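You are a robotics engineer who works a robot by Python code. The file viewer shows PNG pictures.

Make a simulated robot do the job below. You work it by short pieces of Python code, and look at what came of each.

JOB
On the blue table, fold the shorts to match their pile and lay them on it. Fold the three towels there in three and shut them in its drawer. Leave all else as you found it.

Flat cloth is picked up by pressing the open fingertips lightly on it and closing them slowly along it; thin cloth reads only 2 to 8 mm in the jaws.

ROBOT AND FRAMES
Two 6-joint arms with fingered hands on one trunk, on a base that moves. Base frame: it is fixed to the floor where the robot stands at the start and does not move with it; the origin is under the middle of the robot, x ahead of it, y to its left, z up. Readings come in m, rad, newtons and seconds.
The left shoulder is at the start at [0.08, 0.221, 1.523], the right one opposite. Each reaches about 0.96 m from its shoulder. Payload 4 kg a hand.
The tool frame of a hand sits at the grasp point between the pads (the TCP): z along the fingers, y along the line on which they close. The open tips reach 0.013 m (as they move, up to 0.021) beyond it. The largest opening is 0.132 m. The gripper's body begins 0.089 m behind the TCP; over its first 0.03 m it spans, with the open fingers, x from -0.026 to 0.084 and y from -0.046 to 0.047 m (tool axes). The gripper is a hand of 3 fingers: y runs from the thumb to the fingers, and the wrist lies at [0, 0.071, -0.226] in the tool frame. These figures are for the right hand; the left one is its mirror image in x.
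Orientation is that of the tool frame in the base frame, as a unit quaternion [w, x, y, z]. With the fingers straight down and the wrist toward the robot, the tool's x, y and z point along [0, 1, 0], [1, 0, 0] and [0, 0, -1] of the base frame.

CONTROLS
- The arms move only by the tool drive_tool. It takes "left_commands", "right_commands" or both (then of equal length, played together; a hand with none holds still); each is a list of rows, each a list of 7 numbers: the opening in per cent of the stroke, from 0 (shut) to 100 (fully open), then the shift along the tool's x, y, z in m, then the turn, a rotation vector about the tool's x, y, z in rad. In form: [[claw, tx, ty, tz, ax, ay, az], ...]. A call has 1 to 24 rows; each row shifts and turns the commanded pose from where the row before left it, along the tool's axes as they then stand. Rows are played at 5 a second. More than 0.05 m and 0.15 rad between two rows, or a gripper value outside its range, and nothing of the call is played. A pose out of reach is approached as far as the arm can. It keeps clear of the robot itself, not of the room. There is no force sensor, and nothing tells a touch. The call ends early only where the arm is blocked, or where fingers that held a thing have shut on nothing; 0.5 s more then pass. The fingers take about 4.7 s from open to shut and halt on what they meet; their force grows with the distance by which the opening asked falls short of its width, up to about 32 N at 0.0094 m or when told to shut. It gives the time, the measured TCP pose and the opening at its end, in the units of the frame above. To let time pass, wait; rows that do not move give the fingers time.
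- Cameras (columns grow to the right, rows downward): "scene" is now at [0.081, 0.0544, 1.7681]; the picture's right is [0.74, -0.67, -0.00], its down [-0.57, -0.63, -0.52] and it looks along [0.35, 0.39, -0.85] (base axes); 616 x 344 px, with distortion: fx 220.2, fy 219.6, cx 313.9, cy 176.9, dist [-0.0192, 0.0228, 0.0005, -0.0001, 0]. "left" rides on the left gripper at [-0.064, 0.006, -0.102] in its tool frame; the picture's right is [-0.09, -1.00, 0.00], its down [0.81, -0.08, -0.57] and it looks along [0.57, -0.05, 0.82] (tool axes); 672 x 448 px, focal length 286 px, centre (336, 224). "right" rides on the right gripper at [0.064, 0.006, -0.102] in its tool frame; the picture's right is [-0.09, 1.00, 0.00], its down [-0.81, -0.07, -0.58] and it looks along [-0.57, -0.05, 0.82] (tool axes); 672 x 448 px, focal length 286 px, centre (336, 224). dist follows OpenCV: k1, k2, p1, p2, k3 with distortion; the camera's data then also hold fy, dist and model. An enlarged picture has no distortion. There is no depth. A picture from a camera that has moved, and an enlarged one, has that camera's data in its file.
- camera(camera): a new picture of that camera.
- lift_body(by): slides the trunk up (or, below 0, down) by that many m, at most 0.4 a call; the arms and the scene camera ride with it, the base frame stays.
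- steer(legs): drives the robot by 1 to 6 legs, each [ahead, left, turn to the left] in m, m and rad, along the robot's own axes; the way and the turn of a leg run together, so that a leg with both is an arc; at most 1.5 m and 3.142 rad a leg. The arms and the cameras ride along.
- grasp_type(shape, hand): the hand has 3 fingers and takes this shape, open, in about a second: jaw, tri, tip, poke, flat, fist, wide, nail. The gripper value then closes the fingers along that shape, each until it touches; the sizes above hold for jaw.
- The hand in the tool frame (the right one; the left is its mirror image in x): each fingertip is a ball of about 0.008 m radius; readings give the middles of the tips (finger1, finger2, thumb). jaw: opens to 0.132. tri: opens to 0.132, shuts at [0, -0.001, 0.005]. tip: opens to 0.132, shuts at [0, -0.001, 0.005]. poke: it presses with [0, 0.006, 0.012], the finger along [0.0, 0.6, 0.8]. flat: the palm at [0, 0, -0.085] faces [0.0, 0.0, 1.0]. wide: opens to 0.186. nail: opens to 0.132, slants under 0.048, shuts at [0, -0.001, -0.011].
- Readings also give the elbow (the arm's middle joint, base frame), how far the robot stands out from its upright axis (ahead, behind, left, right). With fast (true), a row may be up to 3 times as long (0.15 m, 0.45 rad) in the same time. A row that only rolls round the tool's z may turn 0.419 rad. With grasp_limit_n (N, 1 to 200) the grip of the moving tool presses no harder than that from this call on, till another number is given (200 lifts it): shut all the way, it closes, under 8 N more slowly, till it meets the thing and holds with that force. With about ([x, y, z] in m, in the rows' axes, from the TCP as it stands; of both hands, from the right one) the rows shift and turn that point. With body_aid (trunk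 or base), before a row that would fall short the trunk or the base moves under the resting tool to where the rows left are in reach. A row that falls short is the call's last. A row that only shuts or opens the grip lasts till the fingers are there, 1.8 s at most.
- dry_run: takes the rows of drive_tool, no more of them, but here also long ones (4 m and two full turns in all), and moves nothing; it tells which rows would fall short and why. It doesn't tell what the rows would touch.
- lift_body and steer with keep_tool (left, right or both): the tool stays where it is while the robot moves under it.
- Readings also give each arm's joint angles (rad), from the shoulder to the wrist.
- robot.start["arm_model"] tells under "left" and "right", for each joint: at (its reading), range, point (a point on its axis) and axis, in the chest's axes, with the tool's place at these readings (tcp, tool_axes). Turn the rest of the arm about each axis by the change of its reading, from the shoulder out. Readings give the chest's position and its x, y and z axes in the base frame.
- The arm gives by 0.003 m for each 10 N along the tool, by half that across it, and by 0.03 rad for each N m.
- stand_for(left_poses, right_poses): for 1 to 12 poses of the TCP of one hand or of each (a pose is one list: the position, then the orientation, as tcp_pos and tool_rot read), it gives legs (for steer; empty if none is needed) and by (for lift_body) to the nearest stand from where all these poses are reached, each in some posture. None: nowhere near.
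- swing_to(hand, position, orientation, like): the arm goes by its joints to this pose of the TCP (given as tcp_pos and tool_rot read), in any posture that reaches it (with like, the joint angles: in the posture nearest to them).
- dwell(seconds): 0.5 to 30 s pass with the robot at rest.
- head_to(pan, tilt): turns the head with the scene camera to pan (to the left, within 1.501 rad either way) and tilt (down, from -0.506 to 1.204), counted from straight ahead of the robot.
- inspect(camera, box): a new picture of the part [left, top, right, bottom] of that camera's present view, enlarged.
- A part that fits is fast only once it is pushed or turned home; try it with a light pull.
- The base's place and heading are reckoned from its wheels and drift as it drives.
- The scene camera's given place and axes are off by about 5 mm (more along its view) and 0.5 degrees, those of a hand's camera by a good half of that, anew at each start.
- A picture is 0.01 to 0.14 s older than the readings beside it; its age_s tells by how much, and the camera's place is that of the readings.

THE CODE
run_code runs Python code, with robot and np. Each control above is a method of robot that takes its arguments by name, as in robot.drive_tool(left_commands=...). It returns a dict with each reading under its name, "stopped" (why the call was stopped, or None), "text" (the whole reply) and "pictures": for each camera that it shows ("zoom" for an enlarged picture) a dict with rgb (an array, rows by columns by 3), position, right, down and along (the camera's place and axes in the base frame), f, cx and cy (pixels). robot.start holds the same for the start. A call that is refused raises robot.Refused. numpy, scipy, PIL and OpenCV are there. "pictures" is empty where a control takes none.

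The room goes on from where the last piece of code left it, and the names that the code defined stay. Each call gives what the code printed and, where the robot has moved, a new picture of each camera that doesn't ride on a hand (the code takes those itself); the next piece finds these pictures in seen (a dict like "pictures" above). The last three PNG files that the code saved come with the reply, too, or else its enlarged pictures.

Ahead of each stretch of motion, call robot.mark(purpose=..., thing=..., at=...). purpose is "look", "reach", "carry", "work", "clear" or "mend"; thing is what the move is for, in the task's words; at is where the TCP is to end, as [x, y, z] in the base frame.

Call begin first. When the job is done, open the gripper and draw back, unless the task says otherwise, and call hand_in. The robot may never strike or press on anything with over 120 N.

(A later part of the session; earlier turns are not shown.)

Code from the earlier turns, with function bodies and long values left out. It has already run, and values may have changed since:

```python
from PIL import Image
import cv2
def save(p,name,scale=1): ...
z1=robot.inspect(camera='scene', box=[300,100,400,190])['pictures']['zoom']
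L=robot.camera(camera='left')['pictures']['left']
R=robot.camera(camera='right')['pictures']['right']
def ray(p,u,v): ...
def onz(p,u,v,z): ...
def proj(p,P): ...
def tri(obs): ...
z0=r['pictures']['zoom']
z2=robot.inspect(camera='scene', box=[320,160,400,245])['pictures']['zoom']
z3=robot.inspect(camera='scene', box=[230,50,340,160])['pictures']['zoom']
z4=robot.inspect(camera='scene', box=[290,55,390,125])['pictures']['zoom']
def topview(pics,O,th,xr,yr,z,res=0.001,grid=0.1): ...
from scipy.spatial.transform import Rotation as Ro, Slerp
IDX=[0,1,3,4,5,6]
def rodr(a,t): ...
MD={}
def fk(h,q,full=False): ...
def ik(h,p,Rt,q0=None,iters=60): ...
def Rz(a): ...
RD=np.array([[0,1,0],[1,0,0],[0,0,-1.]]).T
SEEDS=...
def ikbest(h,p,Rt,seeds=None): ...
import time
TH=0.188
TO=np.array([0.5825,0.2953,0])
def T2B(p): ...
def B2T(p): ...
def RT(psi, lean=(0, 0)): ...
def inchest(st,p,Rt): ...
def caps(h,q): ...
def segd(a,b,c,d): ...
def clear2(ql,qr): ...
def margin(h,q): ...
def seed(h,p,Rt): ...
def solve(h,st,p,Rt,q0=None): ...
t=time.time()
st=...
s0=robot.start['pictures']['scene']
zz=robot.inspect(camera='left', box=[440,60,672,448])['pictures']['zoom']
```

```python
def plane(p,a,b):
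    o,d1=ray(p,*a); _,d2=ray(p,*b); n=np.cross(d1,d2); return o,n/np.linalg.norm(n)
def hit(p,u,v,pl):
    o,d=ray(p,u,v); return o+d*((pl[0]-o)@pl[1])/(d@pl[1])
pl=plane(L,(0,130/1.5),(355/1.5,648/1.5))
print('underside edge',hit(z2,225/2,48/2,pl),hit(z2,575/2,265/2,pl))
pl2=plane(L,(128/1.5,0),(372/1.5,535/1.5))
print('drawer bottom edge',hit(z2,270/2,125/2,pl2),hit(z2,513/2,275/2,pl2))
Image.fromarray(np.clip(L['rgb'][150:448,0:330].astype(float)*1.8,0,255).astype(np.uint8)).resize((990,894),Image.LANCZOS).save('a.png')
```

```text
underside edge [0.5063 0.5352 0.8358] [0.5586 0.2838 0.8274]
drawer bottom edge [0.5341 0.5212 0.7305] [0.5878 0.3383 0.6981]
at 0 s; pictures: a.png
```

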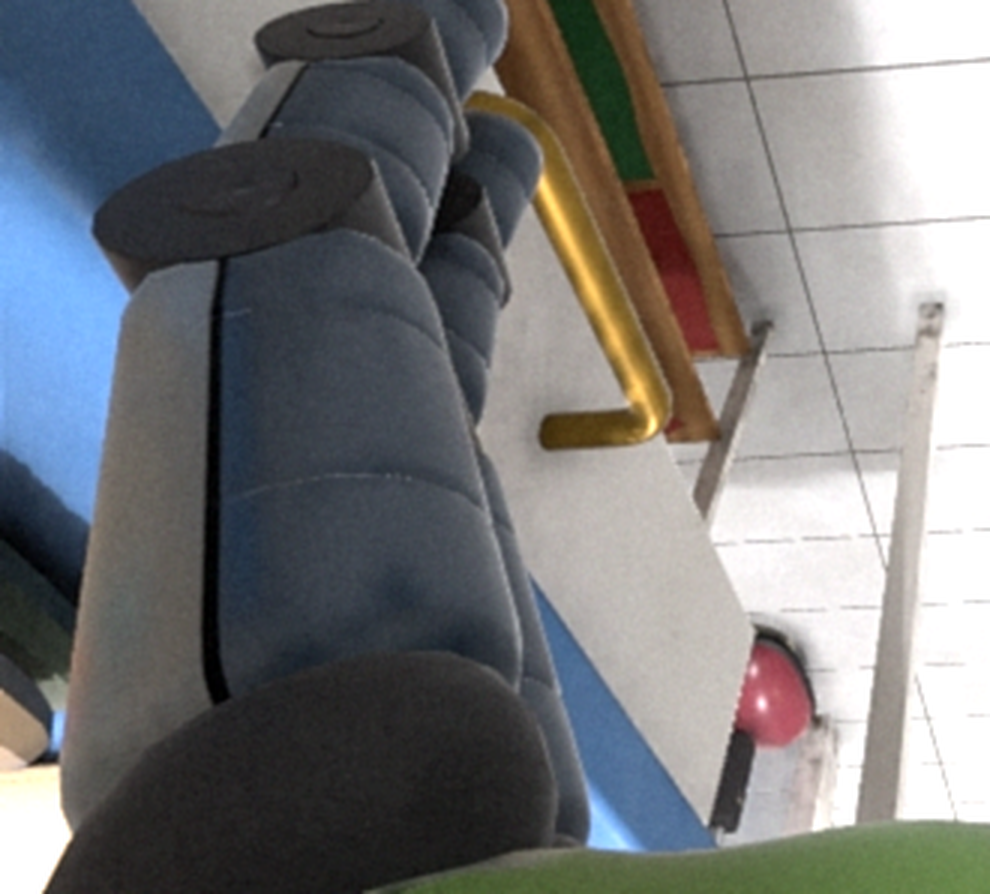

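```python
pl=plane(L,(0,210),(210,433))
print('top edge',hit(z2,245/2,35/2,pl),hit(z2,580/2,250/2,pl))
ZT=0.86
TO=onz(z2,580/2,250/2,ZT); TO[2]=0; print(TO)
Image.fromarray(topview([z0,z3,z4,z1],TO,TH,(-0.1,0.75),(-0.1,1.1),ZT)).save('a.png')
print('leg',B2T(onz(L,465/1.5,380/1.5,0)),'rack',B2T(onz(L,382/1.5,388/1.5,0)))
for H in (1.46,1.52):
  for x0 in (-0.2,-0.24,-0.28):
    for ph in (15,25,35):
      for y0 in (0.7,0.75,0.8):
        st=(x0,y0,ph,H)
        ql,e1=solve('left',st,(0.07,0.955,0.87),RT(90)); qr,e2=solve('right',st,(0.46,0.86,0.87),RT(-100))
        if max(e1,e2)>1e-3: continue
        out=[]
        for b in (0.2,0.3,0.4,0.45):
            s2=(x0,y0-b,ph,H)
            ql2,e1=solve('left',s2,(0.07,0.42,0.89),RT(90,(0,-15))); qr2,e2=solve('right',s2,(0.46,0.52,0.89),RT(-100,(0,-20)))
            out.append('b%.2f:'%b+('%.2f/%.2f'%(clear2(ql2,qr2),min(margin('left',ql2),margin('right',qr2))) if max(e1,e2)<1e-3 else 'x'))
        print(st,'%.2f %.2f %.2f'%(clear2(ql,qr),margin('left',ql),margin('right',qr)),out)
```

```text
top edge [0.5095 0.52   0.8632] [0.5426 0.2762 0.877 ]
[0.5514 0.2804 0.    ]
leg [0.0657 0.9766 0.    ] rack [0.3153 0.9842 0.    ]
(-0.2, 0.7, 15, 1.46) 0.25 0.11 0.42 ['b0.20:-0.01/0.54', 'b0.30:0.05/0.48', 'b0.40:0.10/0.38', 'b0.45:0.14/0.05']
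(-0.2, 0.75, 15, 1.46) 0.22 0.24 0.59 ['b0.20:-0.04/0.47', 'b0.30:0.02/0.52', 'b0.40:0.08/0.45', 'b0.45:0.10/0.38']
(-0.2, 0.8, 15, 1.46) 0.20 0.37 0.70 ['b0.20:-0.06/0.42', 'b0.30:-0.01/0.54', 'b0.40:0.05/0.48', 'b0.45:0.08/0.45']
(-0.2, 0.7, 25, 1.46) 0.24 0.13 0.70 ['b0.20:-0.03/0.54', 'b0.30:0.03/0.46', 'b0.40:0.09/0.36', 'b0.45:0.11/0.30']
(-0.2, 0.75, 25, 1.46) 0.21 0.24 0.79 ['b0.20:-0.06/0.53', 'b0.30:0.00/0.50', 'b0.40:0.06/0.42', 'b0.45:0.09/0.36']
(-0.2, 0.8, 25, 1.46) 0.19 0.35 0.72 ['b0.20:-0.08/0.45', 'b0.30:-0.03/0.54', 'b0.40:0.03/0.46', 'b0.45:0.06/0.42']
(-0.2, 0.7, 35, 1.46) 0.22 0.14 0.80 ['b0.20:-0.05/0.53', 'b0.30:0.01/0.44', 'b0.40:0.08/0.34', 'b0.45:0.10/0.28']
(-0.2, 0.75, 35, 1.46) 0.20 0.23 0.73 ['b0.20:-0.07/0.45', 'b0.30:-0.02/0.49', 'b0.40:0.05/0.39', 'b0.45:0.08/0.34']
(-0.2, 0.8, 35, 1.46) 0.18 0.32 0.66 ['b0.20:-0.08/0.37', 'b0.30:-0.05/0.53', 'b0.40:0.01/0.44', 'b0.45:0.05/0.39']
(-0.24, 0.75, 15, 1.46) 0.23 0.24 0.29 ['b0.20:-0.03/0.55', 'b0.30:0.03/0.50', 'b0.40:0.09/0.22', 'b0.45:x']
(-0.24, 0.8, 15, 1.46) 0.21 0.35 0.45 ['b0.20:-0.05/0.50', 'b0.30:0.00/0.54', 'b0.40:0.06/0.39', 'b0.45:0.09/0.22']
(-0.24, 0.7, 25, 1.46) 0.24 0.15 0.46 ['b0.20:-0.02/0.54', 'b0.30:0.04/0.45', 'b0.40:0.09/0.35', 'b0.45:0.12/0.16']
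(-0.24, 0.75, 25, 1.46) 0.21 0.24 0.61 ['b0.20:-0.05/0.56', 'b0.30:0.01/0.49', 'b0.40:0.07/0.40', 'b0.45:0.09/0.35']
(-0.24, 0.8, 25, 1.46) 0.19 0.34 0.71 ['b0.20:-0.07/0.48', 'b0.30:-0.02/0.54', 'b0.40:0.04/0.45', 'b0.45:0.07/0.40']
(-0.24, 0.7, 35, 1.46) 0.22 0.16 0.71 ['b0.20:-0.05/0.55', 'b0.30:0.01/0.44', 'b0.40:0.07/0.33', 'b0.45:0.10/0.28']
(-0.24, 0.75, 35, 1.46) 0.20 0.24 0.76 ['b0.20:-0.07/0.49', 'b0.30:-0.02/0.49', 'b0.40:0.05/0.39', 'b0.45:0.07/0.33']
(-0.24, 0.8, 35, 1.46) 0.18 0.33 0.68 ['b0.20:-0.08/0.41', 'b0.30:-0.05/0.55', 'b0.40:0.01/0.44', 'b0.45:0.05/0.39']
(-0.28, 0.7, 25, 1.46) 0.25 0.17 -0.01 ['b0.20:-0.01/0.52', 'b0.30:0.05/0.39', 'b0.40:x', 'b0.45:x']
(-0.28, 0.75, 25, 1.46) 0.22 0.25 0.31 ['b0.20:-0.03/0.53', 'b0.30:0.02/0.47', 'b0.40:0.08/0.23', 'b0.45:x']
(-0.28, 0.8, 25, 1.46) 0.20 0.34 0.45 ['b0.20:-0.05/0.52', 'b0.30:-0.01/0.52', 'b0.40:0.05/0.39', 'b0.45:0.08/0.23']
(-0.28, 0.7, 35, 1.46) 0.22 0.19 0.47 ['b0.20:-0.04/0.57', 'b0.30:0.02/0.45', 'b0.40:0.08/0.34', 'b0.45:0.11/0.21']
(-0.28, 0.75, 35, 1.46) 0.20 0.26 0.60 ['b0.20:-0.06/0.53', 'b0.30:-0.01/0.50', 'b0.40:0.05/0.39', 'b0.45:0.08/0.34']
(-0.28, 0.8, 35, 1.46) 0.18 0.34 0.68 ['b0.20:-0.06/0.45', 'b0.30:-0.04/0.57', 'b0.40:0.02/0.45', 'b0.45:0.05/0.39']
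(-0.2, 0.75, 15, 1.52) 0.25 0.37 0.24 ['b0.20:0.00/0.52', 'b0.30:0.05/0.45', 'b0.40:0.12/0.13', 'b0.45:x']
(-0.2, 0.8, 15, 1.52) 0.22 0.50 0.42 ['b0.20:-0.01/0.47', 'b0.30:0.03/0.52', 'b0.40:0.08/0.34', 'b0.45:0.12/0.13']
(-0.2, 0.7, 25, 1.52) 0.25 0.26 0.41 ['b0.20:-0.00/0.63', 'b0.30:0.06/0.61', 'b0.40:0.12/0.35', 'b0.45:0.15/0.01']
(-0.2, 0.75, 25, 1.52) 0.23 0.37 0.57 ['b0.20:-0.02/0.55', 'b0.30:0.03/0.67', 'b0.40:0.09/0.51', 'b0.45:0.12/0.35']
(-0.2, 0.8, 25, 1.52) 0.21 0.48 0.67 ['b0.20:-0.04/0.49', 'b0.30:-0.00/0.63', 'b0.40:0.06/0.61', 'b0.45:0.09/0.51']
(-0.2, 0.7, 35, 1.52) 0.24 0.27 0.66 ['b0.20:-0.02/0.53', 'b0.30:0.04/0.60', 'b0.40:0.10/0.50', 'b0.45:0.12/0.44']
(-0.2, 0.75, 35, 1.52) 0.22 0.36 0.77 ['b0.20:-0.04/0.45', 'b0.30:0.01/0.62', 'b0.40:0.07/0.55', 'b0.45:0.10/0.50']
(-0.2, 0.8, 35, 1.52) 0.19 0.46 0.80 ['b0.20:-0.04/0.39', 'b0.30:-0.02/0.53', 'b0.40:0.04/0.60', 'b0.45:0.07/0.55']
(-0.24, 0.75, 25, 1.52) 0.24 0.37 0.27 ['b0.20:-0.00/0.50', 'b0.30:0.04/0.43', 'b0.40:0.10/0.16', 'b0.45:x']
(-0.24, 0.8, 25, 1.52) 0.21 0.47 0.42 ['b0.20:-0.01/0.48', 'b0.30:0.02/0.48', 'b0.40:0.07/0.34', 'b0.45:0.10/0.16']
(-0.24, 0.7, 35, 1.52) 0.24 0.30 0.43 ['b0.20:-0.01/0.59', 'b0.30:0.04/0.58', 'b0.40:0.10/0.36', 'b0.45:0.13/0.10']
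(-0.24, 0.75, 35, 1.52) 0.22 0.37 0.56 ['b0.20:-0.03/0.51', 'b0.30:0.01/0.63', 'b0.40:0.07/0.50', 'b0.45:0.10/0.36']
(-0.24, 0.8, 35, 1.52) 0.19 0.46 0.65 ['b0.20:-0.03/0.44', 'b0.30:-0.01/0.59', 'b0.40:0.04/0.58', 'b0.45:0.07/0.50']
(-0.28, 0.7, 35, 1.52) 0.26 0.33 -0.14 ['b0.20:0.01/0.40', 'b0.30:0.06/0.29', 'b0.40:x', 'b0.45:x']
(-0.28, 0.75, 35, 1.52) 0.22 0.40 0.26 ['b0.20:0.00/0.39', 'b0.30:0.03/0.37', 'b0.40:0.09/0.13', 'b0.45:x']
(-0.28, 0.8, 35, 1.52) 0.20 0.47 0.39 ['b0.20:0.01/0.34', 'b0.30:0.01/0.40', 'b0.40:0.06/0.29', 'b0.45:0.09/0.13']
at 0 s; pictures: a.png
```

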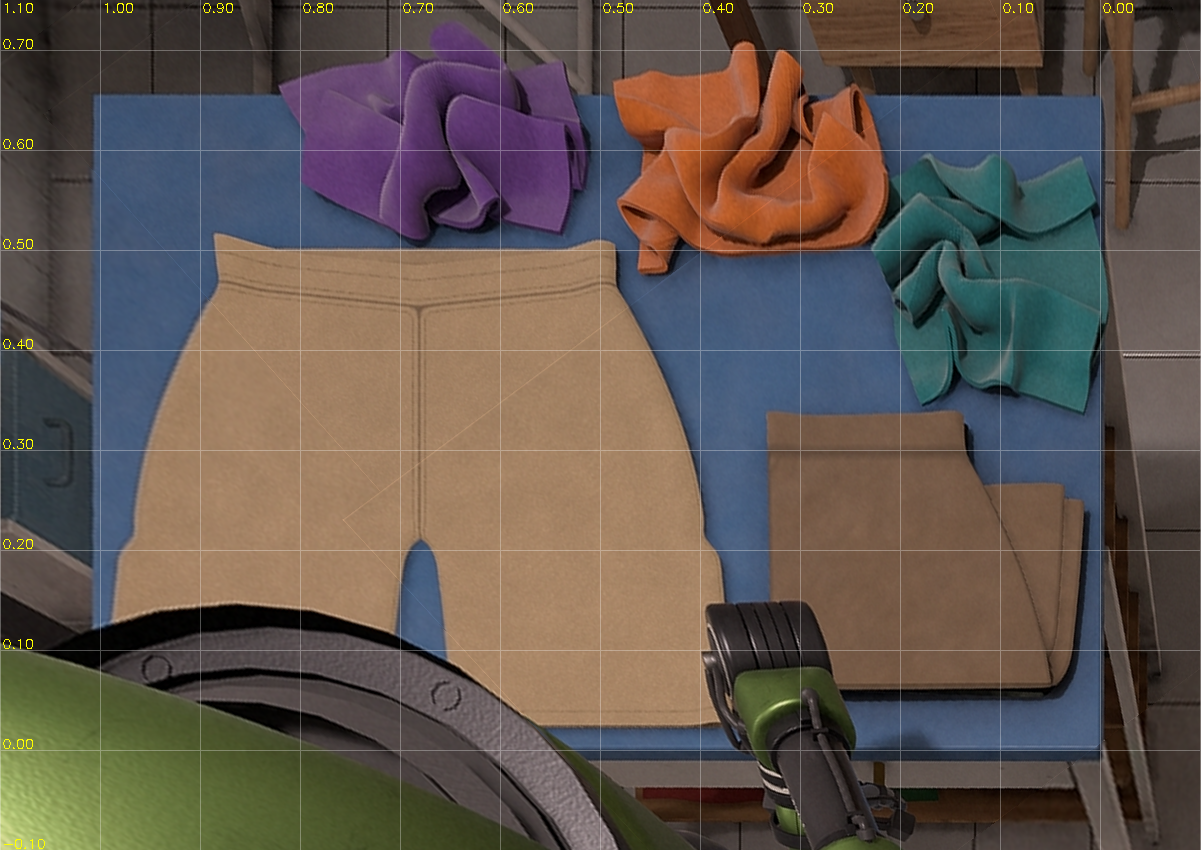

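```python
from scipy.interpolate import CubicSpline, PchipInterpolator
from scipy.spatial.transform import RotationSpline
S=dict(robot.start)
CMD={}   # last commanded pose (base frame) and grip per hand
def qR(q): return Ro.from_quat([q[1],q[2],q[3],q[0]]).as_matrix()
def Rq(Rm): x,y,z,w=Ro.from_matrix(Rm).as_quat(); return [w,x,y,z]
def pose(h): return np.array(S[h+'_tcp_pos'],float),qR(S[h+'_tool_rot'])
def poseT(h): p,Rm=pose(h); return B2T(p),Rz(-TH)@Rm
GR={'left':100.,'right':100.}
TIPLOG=[]
def upd(r):
    global S
    S.update({k:v for k,v in r.items() if k not in('pictures',)})
    for h in ('left','right'):
        if h+'_fingertips' in r: TIPLOG.append((h,r.get(h+'_shape'),r[h+'_width'],r[h+'_fingertips']))
    if r.get('stopped'): print('STOPPED:',r['stopped'])
    return r
def chest():
    return np.array(S['chest position'],float),np.array(S['chest axes'],float).T
def standT():
    x,y,a=S['robot x, y, heading']; p=B2T([x,y,0]); return (p[0],p[1],np.degrees(a-TH),S['chest position'][2])
def show():
    for h in ('left','right'):
        p,Rm=poseT(h); print(h,'T',p,'z',Rm[:,2].round(2),'psi %.0f'%np.degrees(np.arctan2(Rm[1,1],Rm[0,1])),'w',S[h+'_width'],'q',S[h+'_joint angles'])
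    print('stand',np.round(standT(),3),'t',S['clock'])
def plan(wps,v=0.2,w=0.6,n=None,ease=True,smooth=True):
    # wps: {hand:[(pT,RT,grip),...]} same count; the start pose is added. Returns per-row poses in T frame
    hs=list(wps); P={};Rr={};G={}
    for h in hs:
        p0,R0=poseT(h); ps=[p0];Rs=[R0];gs=[GR[h]]
        for (p,Rm,g) in wps[h]:
            ps.append(ps[-1] if p is None else np.array(p,float)); Rs.append(Rs[-1] if Rm is None else Rm); gs.append(gs[-1] if g is None else g)
        P[h]=np.array(ps);Rr[h]=Ro.from_matrix(np.array(Rs));G[h]=np.array(gs,float)
    K=len(P[hs[0]]); d=np.zeros(K-1)
    for h in hs:
        d=np.maximum(d,np.linalg.norm(np.diff(P[h],axis=0),axis=1)/v)
        d=np.maximum(d,(Rr[h][:-1].inv()*Rr[h][1:]).magnitude()/w)
    d=np.maximum(d,0.1); tk=np.r_[0,np.cumsum(d)]
    N=n or max(1,int(np.ceil(tk[-1]/0.2))+(2 if ease else 0))
    while True:
        if ease and N>=4:
            sp=np.ones(N); sp[0]=0.4; sp[1]=0.8; sp[-1]=0.35; sp[-2]=0.75
        else: sp=np.ones(N)
        ts=np.cumsum(sp)/sp.sum()*tk[-1]; out={}; ok=True
        for h in hs:
            pp=(PchipInterpolator(tk,P[h])(ts) if smooth and K>2 else np.array([np.interp(ts,tk,P[h][:,i]) for i in range(3)]).T)
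            RR=Slerp(tk,Rr[h])(np.clip(ts,0,tk[-1])); gg=np.interp(ts,tk,G[h])
            out[h]=[(pp[i],RR[i].as_matrix(),gg[i]) for i in range(N)]
            rows=torows(h,out[h]); a=np.array(rows)
            if np.linalg.norm(a[:,1:4],axis=1).max()>0.049 or np.linalg.norm(a[:,4:7],axis=1).max()>0.147: ok=False
        if ok: return out
        N+=1
def torows(h,seq,start=None):
    p,Rm=start or poseT(h); rows=[]
    for (p2,R2,g) in seq:
        rows.append([float(np.clip(g,0,100))]+list(map(float,Rm.T@(p2-p)))+list(map(float,Ro.from_matrix(Rm.T@R2).as_rotvec())))
        p,Rm=p2,R2
    return rows
def check(pl,st=None,q0=None,verbose=True):
    st=st or standT(); q={h:np.array(S[h+'_joint angles']) for h in ('left','right')}
    if q0: q.update(q0)
    N=len(next(iter(pl.values()))); worst={h:9 for h in pl}; cl=9; bad=[]; dqm=0
    for i in range(N):
        for h in pl:
            qq,e=solve(h,st,pl[h][i][0],pl[h][i][1],q[h])
            if e>1.5e-3: bad.append((h,i,round(e,3)))
            dqm=max(dqm,np.abs(qq-q[h]).max()); q[h]=qq; worst[h]=min(worst[h],margin(h,qq))
        cl=min(cl,clear2(q['left'],q['right']))
    if verbose: print('rows',N,'margins',{h:round(worst[h],2) for h in worst},'clear %.3f'%cl,'maxdq %.2f'%dqm,'bad',bad[:6],'qend',{h:q[h].round(2) for h in pl})
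    return (not bad),q,cl
def run(pl,**kw):
    N=len(next(iter(pl.values()))); k=int(np.ceil(N/24)); cuts=np.linspace(0,N,k+1).round().astype(int)
    for a,b in zip(cuts[:-1],cuts[1:]):
        args={h+'_commands':torows(h,pl[h][a:b]) for h in pl}
        r=upd(robot.drive_tool(**args,**kw))
        for h in pl: GR[h]=float(pl[h][b-1][2])
        if r.get('stopped'): print(r['text'][:600]); break
    for h in pl:
        p,Rm=poseT(h); print(h,'err',(p-pl[h][-1][0]).round(4),'rot %.3f'%Ro.from_matrix(Rm.T@pl[h][-1][1]).magnitude(),'w',S[h+'_width'])
    return r
def mark(purpose,thing,pT): robot.mark(purpose=purpose,thing=thing,at=[float(x) for x in T2B(pT)])
def fromrobot(p,Rm):
    x0,y0,ph,H=standT(); Rr=Rz(np.radians(ph)); return Rr@np.array(p,float)+np.array([x0,y0,0]),Rr@Rm
show()
l1=fromrobot((0.35,0.45,0.90),RT(15,(-15,-8))); l2=fromrobot((0.33,0.32,0.99),RT(65,(-20,0)))
r1=fromrobot((0.35,0.0,0.90),RT(-35,(-12,0))); r2=fromrobot((0.44,-0.20,0.99),RT(-125,(-10,0)))
pl=plan({'left':[(*l1,85),(*l2,50)],'right':[(*r1,85),(*r2,50)]},v=0.2,w=0.7)
check(pl)
print(robot.dry_run(left_commands=torows('left',pl['left']),right_commands=torows('right',pl['right']))['text'])
```

```text
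left T [-0.1218  0.2302  0.852 ] z [ 0.  0. -1.] psi -11 w 0.1319 q [0.606, 0.243, 0.0, 1.178, -0.412, -1.99, -0.665]
right T [-0.2536 -0.1731  0.8526] z [ 0.  0. -1.] psi -11 w 0.1319 q [-0.717, 0.152, 0.0, 1.299, 0.476, -1.969, 0.787]
stand [ -0.593  -0.173 -10.657   1.523] t 0.0
rows 18 margins {'left': np.float64(0.0), 'right': np.float64(0.06)} clear 0.182 maxdq 0.13 bad [('left', 2, np.float64(0.004)), ('left', 3, np.float64(0.004)), ('left', 5, np.float64(0.007)), ('left', 6, np.float64(0.026)), ('left', 7, np.float64(0.044)), ('left', 8, np.float64(0.06))] qend {'left': array([ 0.69, -0.31,  0.  ,  2.17,  0.59, -2.01,  0.6 ]), 'right': array([ 0.13, -0.25,  0.  ,  2.09,  0.64, -1.34,  2.02])}
left hand would fall short: row 3, 6, 7, 8, 9, 10, 11, 12, 13, 14, 15, 16, 17 (row 3: joint 5 at its end (1 is at the shoulder); short by 0.009 m and 0.035 rad; no clear posture reaches the last pose from here; it does with the base -0.071 m ahead and 0.071 to the left; it does with the tool turned by [0.454, 0.175, 0.175] rad about the base axes; with body_aid the robot looks for a place from which the rows are in reach)
left fingertips at the last pose, as now bent (base frame): [[0.371, 0.382, 1.001], [0.351, 0.392, 0.993], [0.302, 0.252, 0.976]]
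right fingertips at the last pose, as now bent (base frame): [[0.41, -0.268, 0.98], [0.391, -0.254, 0.976], [0.484, -0.138, 0.994]]
at 0 s; pictures: scene
```

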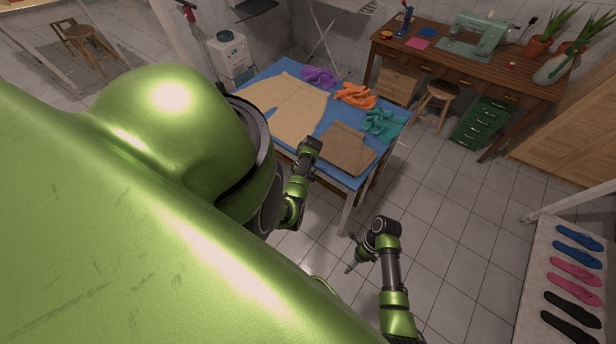

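```python
def fkT(h,q,st=None):
    x0,y0,ph,H=st or standT(); Rr=Rz(np.radians(ph)); p,Rm=fk(h,q); return Rr@p+np.array([x0,y0,H]),Rr@Rm
def jway(h,pT,Rt,g,k=4,q0=None,qseed=None,g0=None):
    # waypoints along a joint-space line to the pose, with model offsets blended out
    qa=np.array(S[h+'_joint angles']) if q0 is None else q0
    qb,e=solve(h,standT(),np.array(pT,float),Rt,qseed)
    if e>1e-3: print('jway: unreachable',h,e)
    g0=GR[h] if g0 is None else g0
    out=[]
    for s in np.linspace(0,1,k+1)[1:]:
        p,Rm=fkT(h,qa+(qb-qa)*s); out.append((p,Rm,g0+(g-g0)*s))
    out[-1]=(np.array(pT,float),Rt,g)
    return out
def tipsT(p,Rm,g):
    hw=0.009+0.066*g/100
    return np.array([p+Rm@np.array(t) for t in ([0.012,hw,0.008],[-0.012,hw,0.008],[0,-hw,0.008])])
l2=fromrobot((0.34,0.32,0.99),RT(100,(-22,-5))); r2=fromrobot((0.44,-0.20,0.99),RT(-125,(-10,0)))
pl=plan({'left':jway('left',*l2,50,6),'right':jway('right',*r2,50,6)},v=0.2,w=0.7)
check(pl)
for p,Rm,g in pl['left'][::2]:
    t=tipsT(p,Rm,g); print(p, 'tip xmax %.3f zmin %.3f'%(t[:,0].max(),t[:,2].min()))
print(robot.dry_run(left_commands=torows('left',pl['left']),right_commands=torows('right',pl['right']))['text'])
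```

```text
rows 18 margins {'left': np.float64(0.03), 'right': np.float64(0.06)} clear 0.187 maxdq 0.11 bad [] qend {'left': array([ 0.74, -0.42,  0.  ,  2.2 ,  0.79, -1.81,  1.05]), 'right': array([ 0.13, -0.25,  0.  ,  2.09,  0.64, -1.34,  2.02])}
[-0.1218  0.2278  0.8521] tip xmax -0.046 zmin 0.842
[-0.1218  0.2169  0.8537] tip xmax -0.050 zmin 0.836
[-0.1233  0.205   0.8593] tip xmax -0.056 zmin 0.835
[-0.128   0.192   0.8701] tip xmax -0.068 zmin 0.842
[-0.1369  0.1769  0.8857] tip xmax -0.086 zmin 0.857
[-0.1489  0.1587  0.9052] tip xmax -0.108 zmin 0.879
[-0.1634  0.137   0.9284] tip xmax -0.132 zmin 0.907
[-0.18    0.111   0.9559] tip xmax -0.158 zmin 0.941
[-0.1959  0.0846  0.984 ] tip xmax -0.180 zmin 0.974
left hand would fall short: row 18 (row 18: the arm would meet the robot's body; short by 0.009 m and 0.035 rad; the last pose is in reach with the trunk moved by -0.05 m; with body_aid the robot looks for a place from which the rows are in reach)
left fingertips at the last pose, as now bent (base frame): [[0.339, 0.395, 0.992], [0.318, 0.391, 0.983], [0.355, 0.246, 0.986]]
right fingertips at the last pose, as now bent (base frame): [[0.411, -0.268, 0.979], [0.391, -0.254, 0.976], [0.484, -0.139, 0.994]]
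at 0 s; pictures: scene
```

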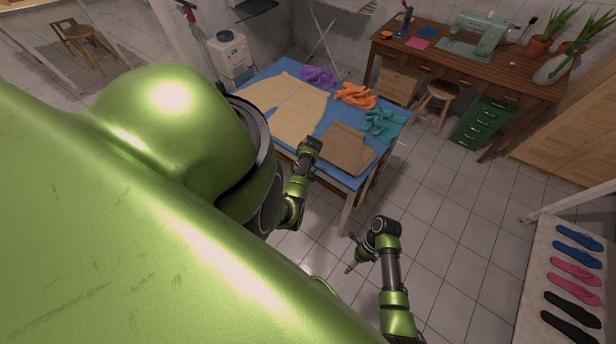

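```python
def dry(pl):
    N=len(next(iter(pl.values())))
    if N>24:
        idx=np.unique(np.linspace(0,N-1,24).round().astype(int)); pl={h:[pl[h][i] for i in idx] for h in pl}
    t=robot.dry_run(**{h+'_commands':torows(h,pl[h]) for h in pl})['text']
    t='\n'.join(l for l in t.split('\n') if 'fingertips at' not in l)
    return t
l2=fromrobot((0.41,0.30,0.99),RT(100,(-18,0)))
pl=plan({'left':jway('left',*l2,50,6),'right':jway('right',*r2,50,6)},v=0.2,w=0.7)
ok,_,_=check(pl)
for p,Rm,g in pl['left'][::2]:
    t=tipsT(p,Rm,g); print(p, 'tip xmax %.3f zmin %.3f'%(t[:,0].max(),t[:,2].min()))
d=dry(pl); print(d)
if ok and 'short' not in d:
    mark('reach','shorts',l2[0]); run(pl); show(); print(TIPLOG[-2:])
```

```text
rows 18 margins {'left': np.float64(0.03), 'right': np.float64(0.06)} clear 0.186 maxdq 0.12 bad [] qend {'left': array([ 0.54, -0.23,  0.  ,  2.06,  0.83, -1.78,  1.3 ]), 'right': array([ 0.13, -0.25,  0.  ,  2.09,  0.64, -1.34,  2.02])}
[-0.1183  0.2273  0.8528] tip xmax -0.043 zmin 0.843
[-0.1045  0.2141  0.8581] tip xmax -0.033 zmin 0.839
[-0.0926  0.1993  0.8674] tip xmax -0.026 zmin 0.842
[-0.0873  0.1832  0.8803] tip xmax -0.028 zmin 0.851
[-0.086   0.1644  0.8965] tip xmax -0.035 zmin 0.867
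[-0.0909  0.1421  0.915 ] tip xmax -0.050 zmin 0.889
[-0.1003  0.1155  0.9359] tip xmax -0.069 zmin 0.916
[-0.1144  0.0842  0.9601] tip xmax -0.092 zmin 0.947
[-0.1305  0.053   0.9847] tip xmax -0.115 zmin 0.972
every row is in reach
left err [-0.0009 -0.0004  0.0009] rot 0.004 w 0.0665
right err [-0.0003 -0.0014 -0.0002] rot 0.006 w 0.0656
left T [-0.135   0.0459  0.9909] z [ 0.3  -0.05 -0.95] psi 89 w 0.0665 q [0.539, -0.237, 0.0, 2.073, 0.824, -1.785, 1.297]
right T [-0.1973 -0.452   0.9898] z [ 0.17 -0.03 -0.99] psi -135 w 0.0656 q [0.134, -0.246, 0.0, 2.089, 0.651, -1.356, 2.007]
stand [ -0.593  -0.173 -10.657   1.523] t 4.8
[('left', 'jaw', 0.0665, [[-0.0115, 0.0411, 0.0049], [0.0118, 0.0404, 0.004], [0.0, -0.0415, 0.0042]]), ('right', 'jaw', 0.0656, [[0.0117, 0.0408, 0.0052], [-0.012, 0.041, 0.0049], [0.0, -0.042, 0.0037]])]
at 5 s; pictures: scene
```

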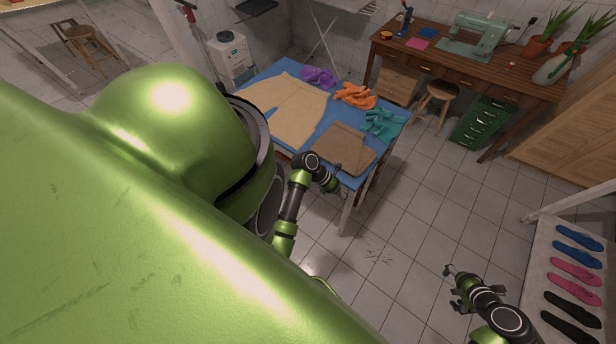

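```python
def zoom(box,cam='scene'): return robot.inspect(camera=cam,box=[int(b) for b in box])['pictures']['zoom']
def cam(c): return robot.camera(camera=c)['pictures'][c]
def bright(p,g=1.0):
    q=dict(p); q['rgb']=np.clip(255*(p['rgb']/255.)**(1/g),0,255).astype(np.uint8); return q
d1=zoom([262,130,365,200]); save(bright(d1,1.4),'a.png',2)
d2=zoom([305,115,385,180]); save(bright(d2,1.4),'b.png',2)
L1=cam('left'); save(bright(L1,1.3),'c.png',1.5)
```

```text
at 5 s; pictures: a.png, b.png, c.png
```

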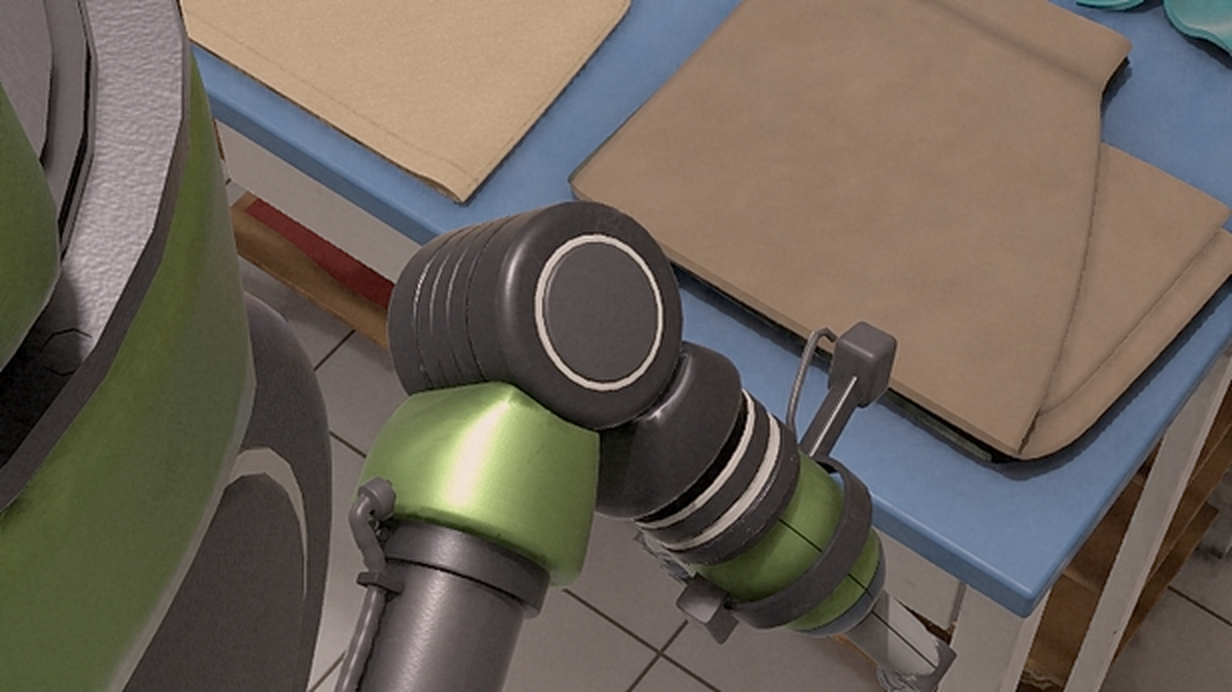

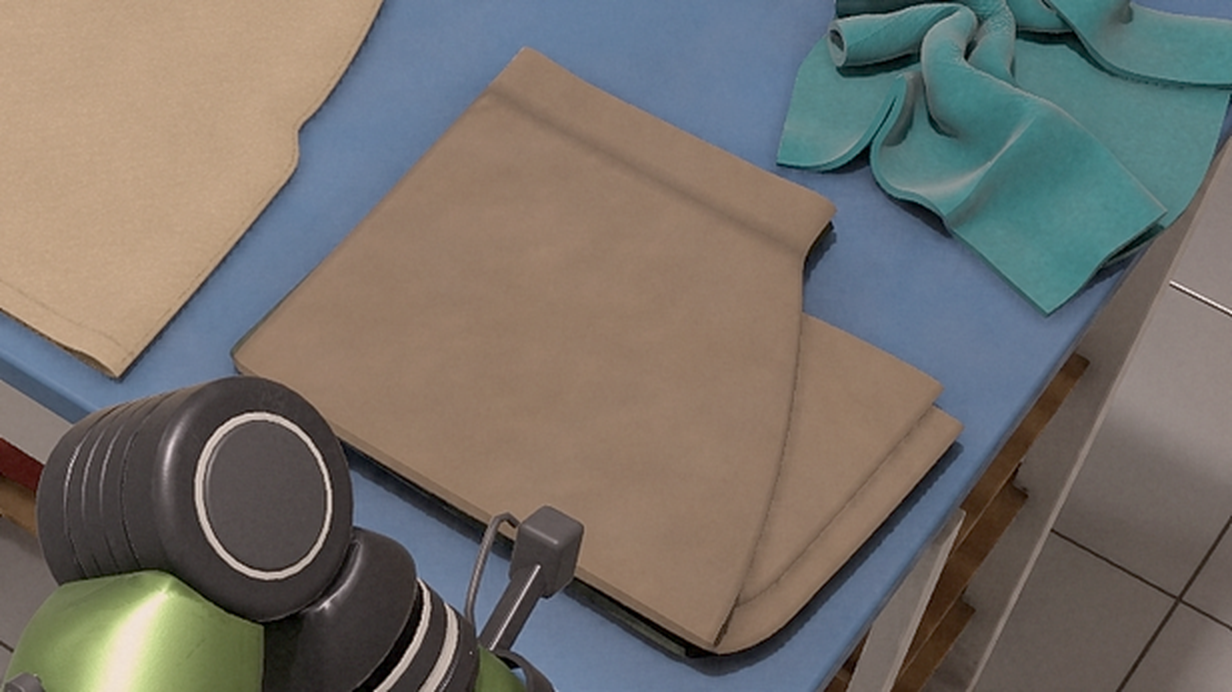

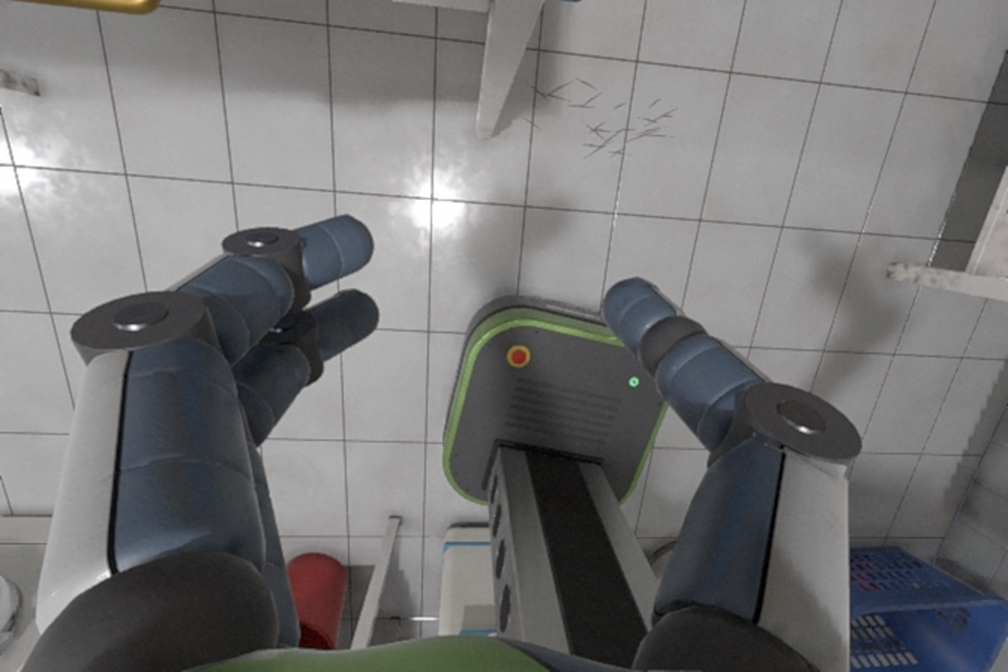

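```python
def legfor(xT,yT,phT):
    x0,y0,ph,H=standT(); d=Rz(-np.radians(ph))@np.array([xT-x0,yT-y0,0]); th=np.radians(phT-ph)
    if abs(th)<1e-4: return [float(d[0]),float(d[1]),0.]
    V=np.array([[np.sin(th),-(1-np.cos(th))],[1-np.cos(th),np.sin(th)]])/th
    a=np.linalg.solve(V,d[:2]); return [float(a[0]),float(a[1]),float(th)]
mark('reach','shorts',(0.04,1.16,0.99))
lg=legfor(-0.45,0.40,25); print(lg)
r=upd(robot.steer(legs=[lg])); show()
```

```text
[0.216362791556331, 0.5594256454351485, 0.6223323129985824]
left T [-0.1946  0.8533  0.9905] z [ 0.28  0.13 -0.95] psi 124 w 0.0665 q [0.538, -0.237, 0.0, 2.075, 0.824, -1.784, 1.297]
right T [0.0379 0.409  0.99  ] z [ 0.16  0.07 -0.99] psi -100 w 0.0656 q [0.134, -0.246, 0.0, 2.091, 0.651, -1.358, 2.007]
stand [-0.448  0.414 23.95   1.523] t 8.7
at 9 s; pictures: scene
```

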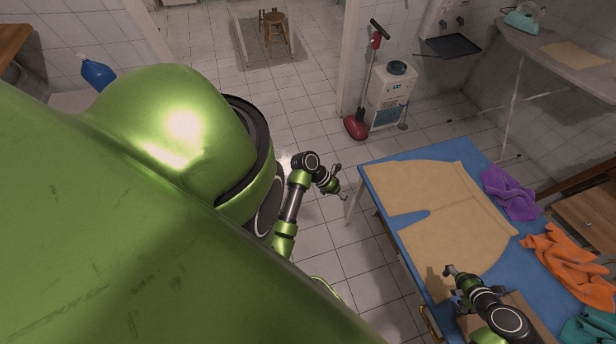

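```python
mark('look','blue table',poseT('left')[0])
r=upd(robot.head_to(pan=-0.42,tilt=1.1))
sc=cam('scene')
def zoomT(xr,yr,z=None,camn='scene',base=None):
    base=base or cam(camn); z=ZT if z is None else z
    uv=proj(base,[T2B((x,y,z)) for x in xr for y in yr])
    h,w=base['rgb'].shape[:2]
    box=[max(0,uv[:,0].min()),max(0,uv[:,1].min()),min(w,uv[:,0].max()+1),min(h,uv[:,1].max()+1)]
    return zoom(box,camn)
def shoot(xr=(-0.05,0.72),yr=(-0.05,1.06),nx=3,ny=3,z=None):
    base=cam('scene'); pics=[base]; xs=np.linspace(*xr,nx+1); ys=np.linspace(*yr,ny+1)
    for i in range(nx):
        for j in range(ny):
            try: pics.append(zoomT((xs[i]-0.01,xs[i+1]+0.01),(ys[j]-0.01,ys[j+1]+0.01),z,base=base))
            except Exception as e: pass
    return pics
def tv(pics,name='a.png',xr=(-0.1,0.75),yr=(-0.1,1.1),z=None,res=0.001,grid=0.1,g=1.25,marks=()):
    im=topview([bright(p,g) for p in pics],TO,TH,xr,yr,ZT if z is None else z,res,grid)
    for m in marks: cv2.circle(im,(int((yr[1]-m[1])/res),int((xr[1]-m[0])/res)),5,(255,0,0),1)
    Image.fromarray(im).save(name); return im
P1=shoot(); tv(P1)
save(bright(zoomT((-0.05,0.05),(0.0,0.6),0.78),1.4),'b.png',2)
```

```text
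at 11 s; pictures: scene, a.png, b.png
```

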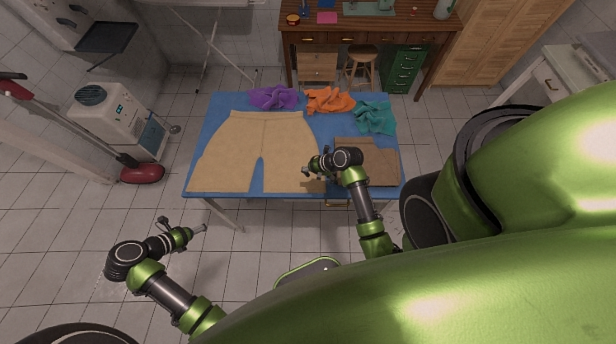

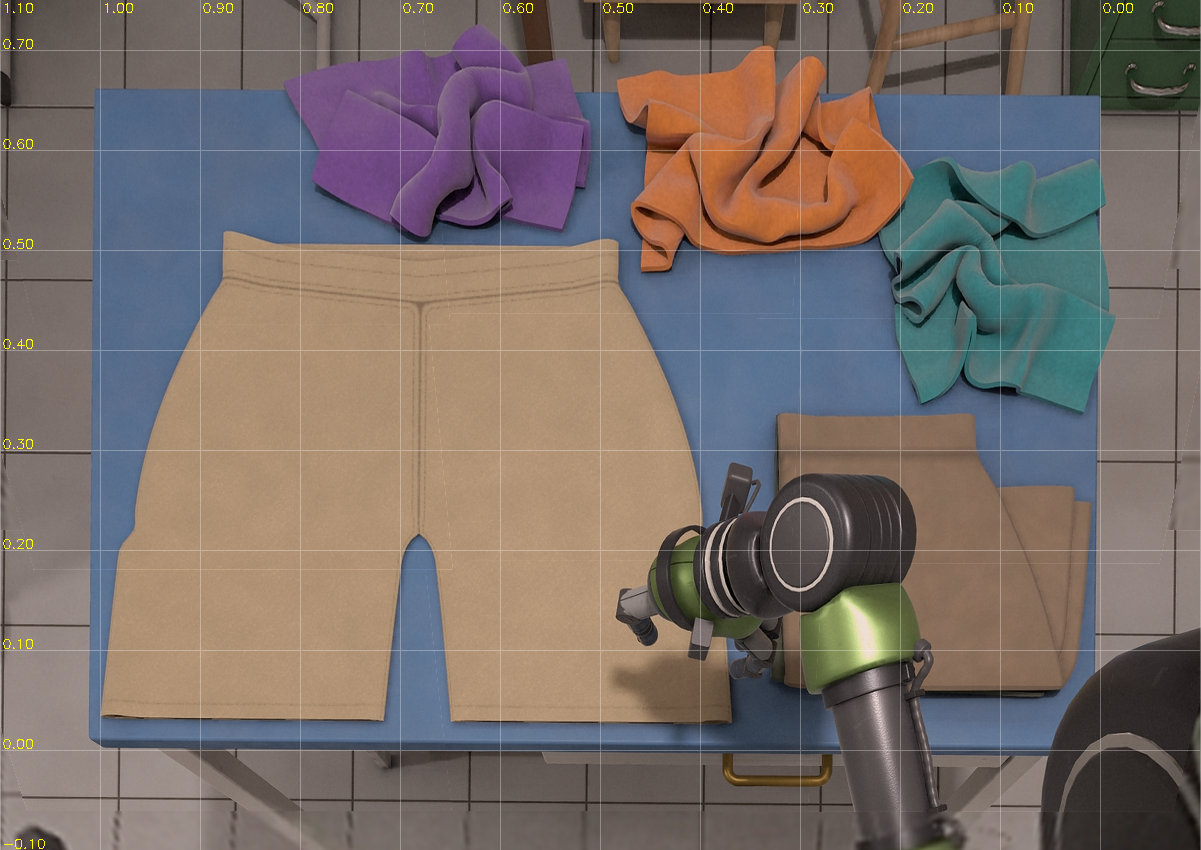

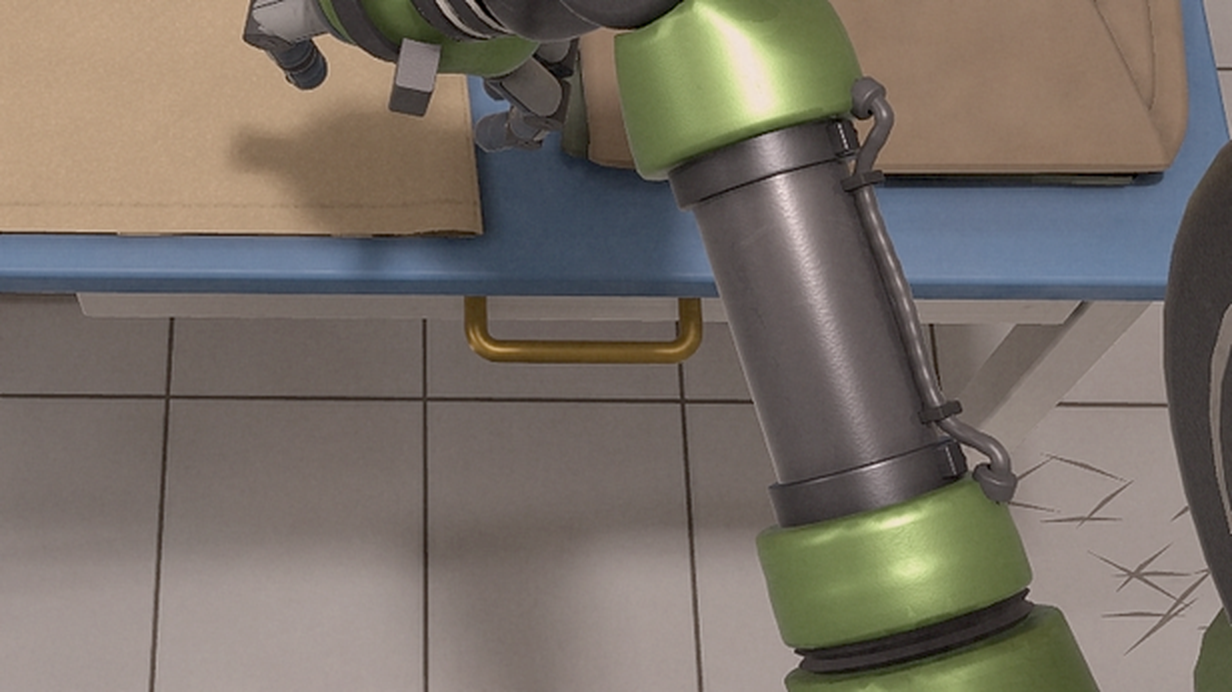

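```python
R1=cam('right'); save(bright(R1,1.2),'a.png',2)
print('left leg foot',B2T(onz(sc,243,231,0)))
d3=zoomT((-0.02,0.25),(0.3,0.8)); save(bright(d3,1.2),'b.png',2)
print(proj(R1,[T2B((0.028,0.369,0.86)),T2B((0.029,0.649,0.86))])*2)
```

```text
left leg foot [0.0573 0.9902 0.    ]
[[805.8742 291.6781]
 [251.5509 425.273 ]]
at 11 s; pictures: a.png, b.png
```

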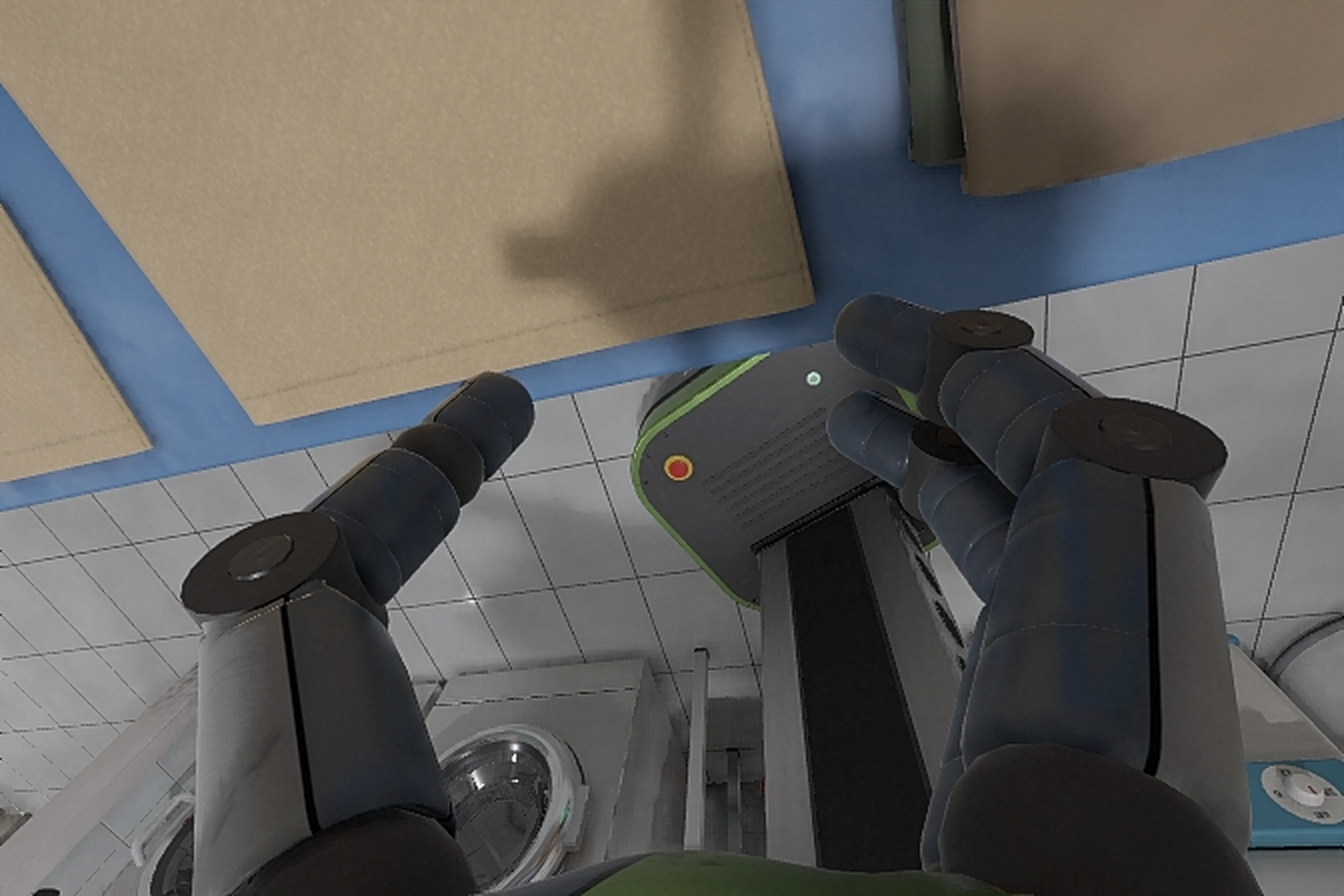

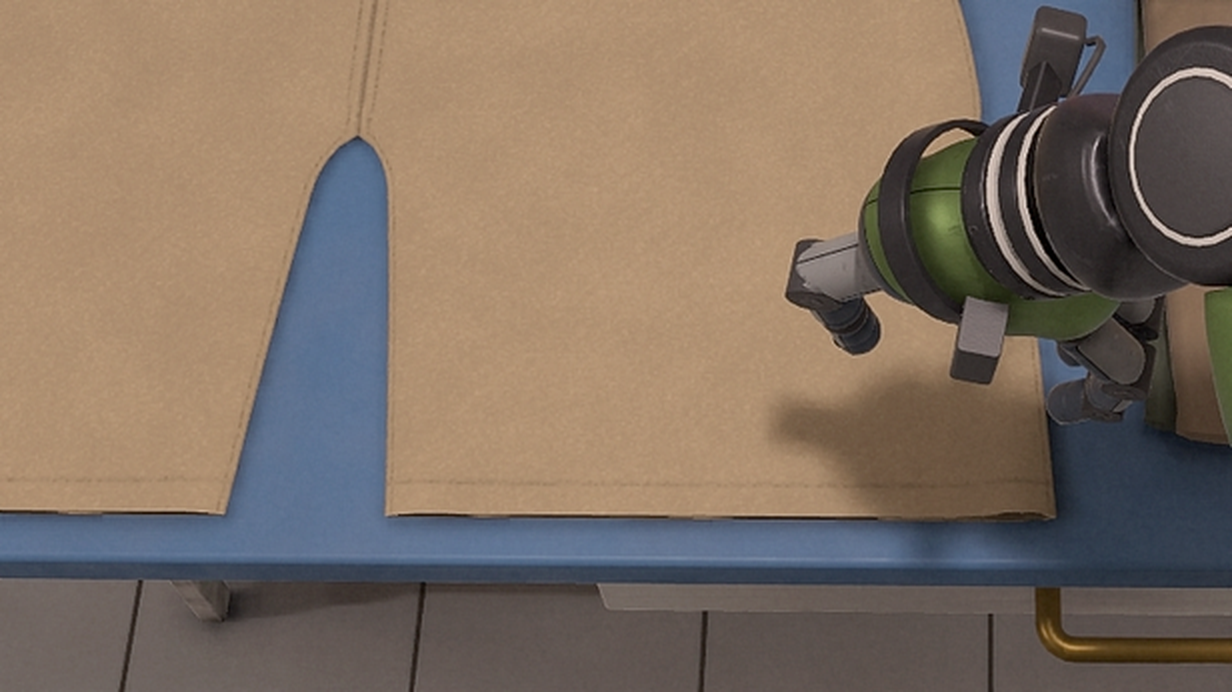

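```python
a=[(815,303),(255,426),(152,448)]; b=[(1055,517),(388,514),(225,513)]
for u,v in zip(a,b):
    X,res=tri([(R1,u[0]/2,u[1]/2),(d3,v[0]/2,v[1]/2)]); print(B2T(X),res)
for z in (0.85,0.86,0.87):
    print(z,[np.linalg.norm(onz(p,*np.array(l[0])/2,z)-onz(p,*np.array(l[2])/2,z)).round(4) for p,l in ((R1,a),(d3,b))])
mark('reach','shorts',(0.04,1.16,0.99))
lg=legfor(-0.21,0.745,25); print(lg)
r=upd(robot.steer(legs=[lg])); show()
P2=shoot(); tv(P2)
L2=cam('left');R2=cam('right'); save(bright(L2,1.2),'b.png',1.5); save(bright(R2,1.2),'c.png',1.5)
```

```text
[0.0247 0.368  0.8679] [np.float64(0.001273604883942899), np.float64(0.0012736048839430923)]
[0.0287 0.6477 0.8604] [np.float64(0.0006340495286382296), np.float64(0.0006340495286381647)]
[0.0299 0.7165 0.8592] [np.float64(0.0003504134233419759), np.float64(0.00035041342334195377)]
0.85 [np.float64(0.3634), np.float64(0.3515)]
0.86 [np.float64(0.3488), np.float64(0.3477)]
0.87 [np.float64(0.3343), np.float64(0.3438)]
[0.35422061950996364, 0.20279354755063683, 0.018332312998582397]
left T [0.0392 1.1964 0.9897] z [ 0.28  0.13 -0.95] psi 124 w 0.0665 q [0.543, -0.243, 0.0, 2.08, 0.824, -1.787, 1.295]
right T [0.2782 0.7556 0.9898] z [ 0.15  0.07 -0.99] psi -99 w 0.0656 q [0.136, -0.253, 0.0, 2.098, 0.651, -1.358, 2.007]
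stand [-0.206  0.749 24.924  1.523] t 12.9
at 13 s; pictures: scene, a.png, b.png, c.png
```

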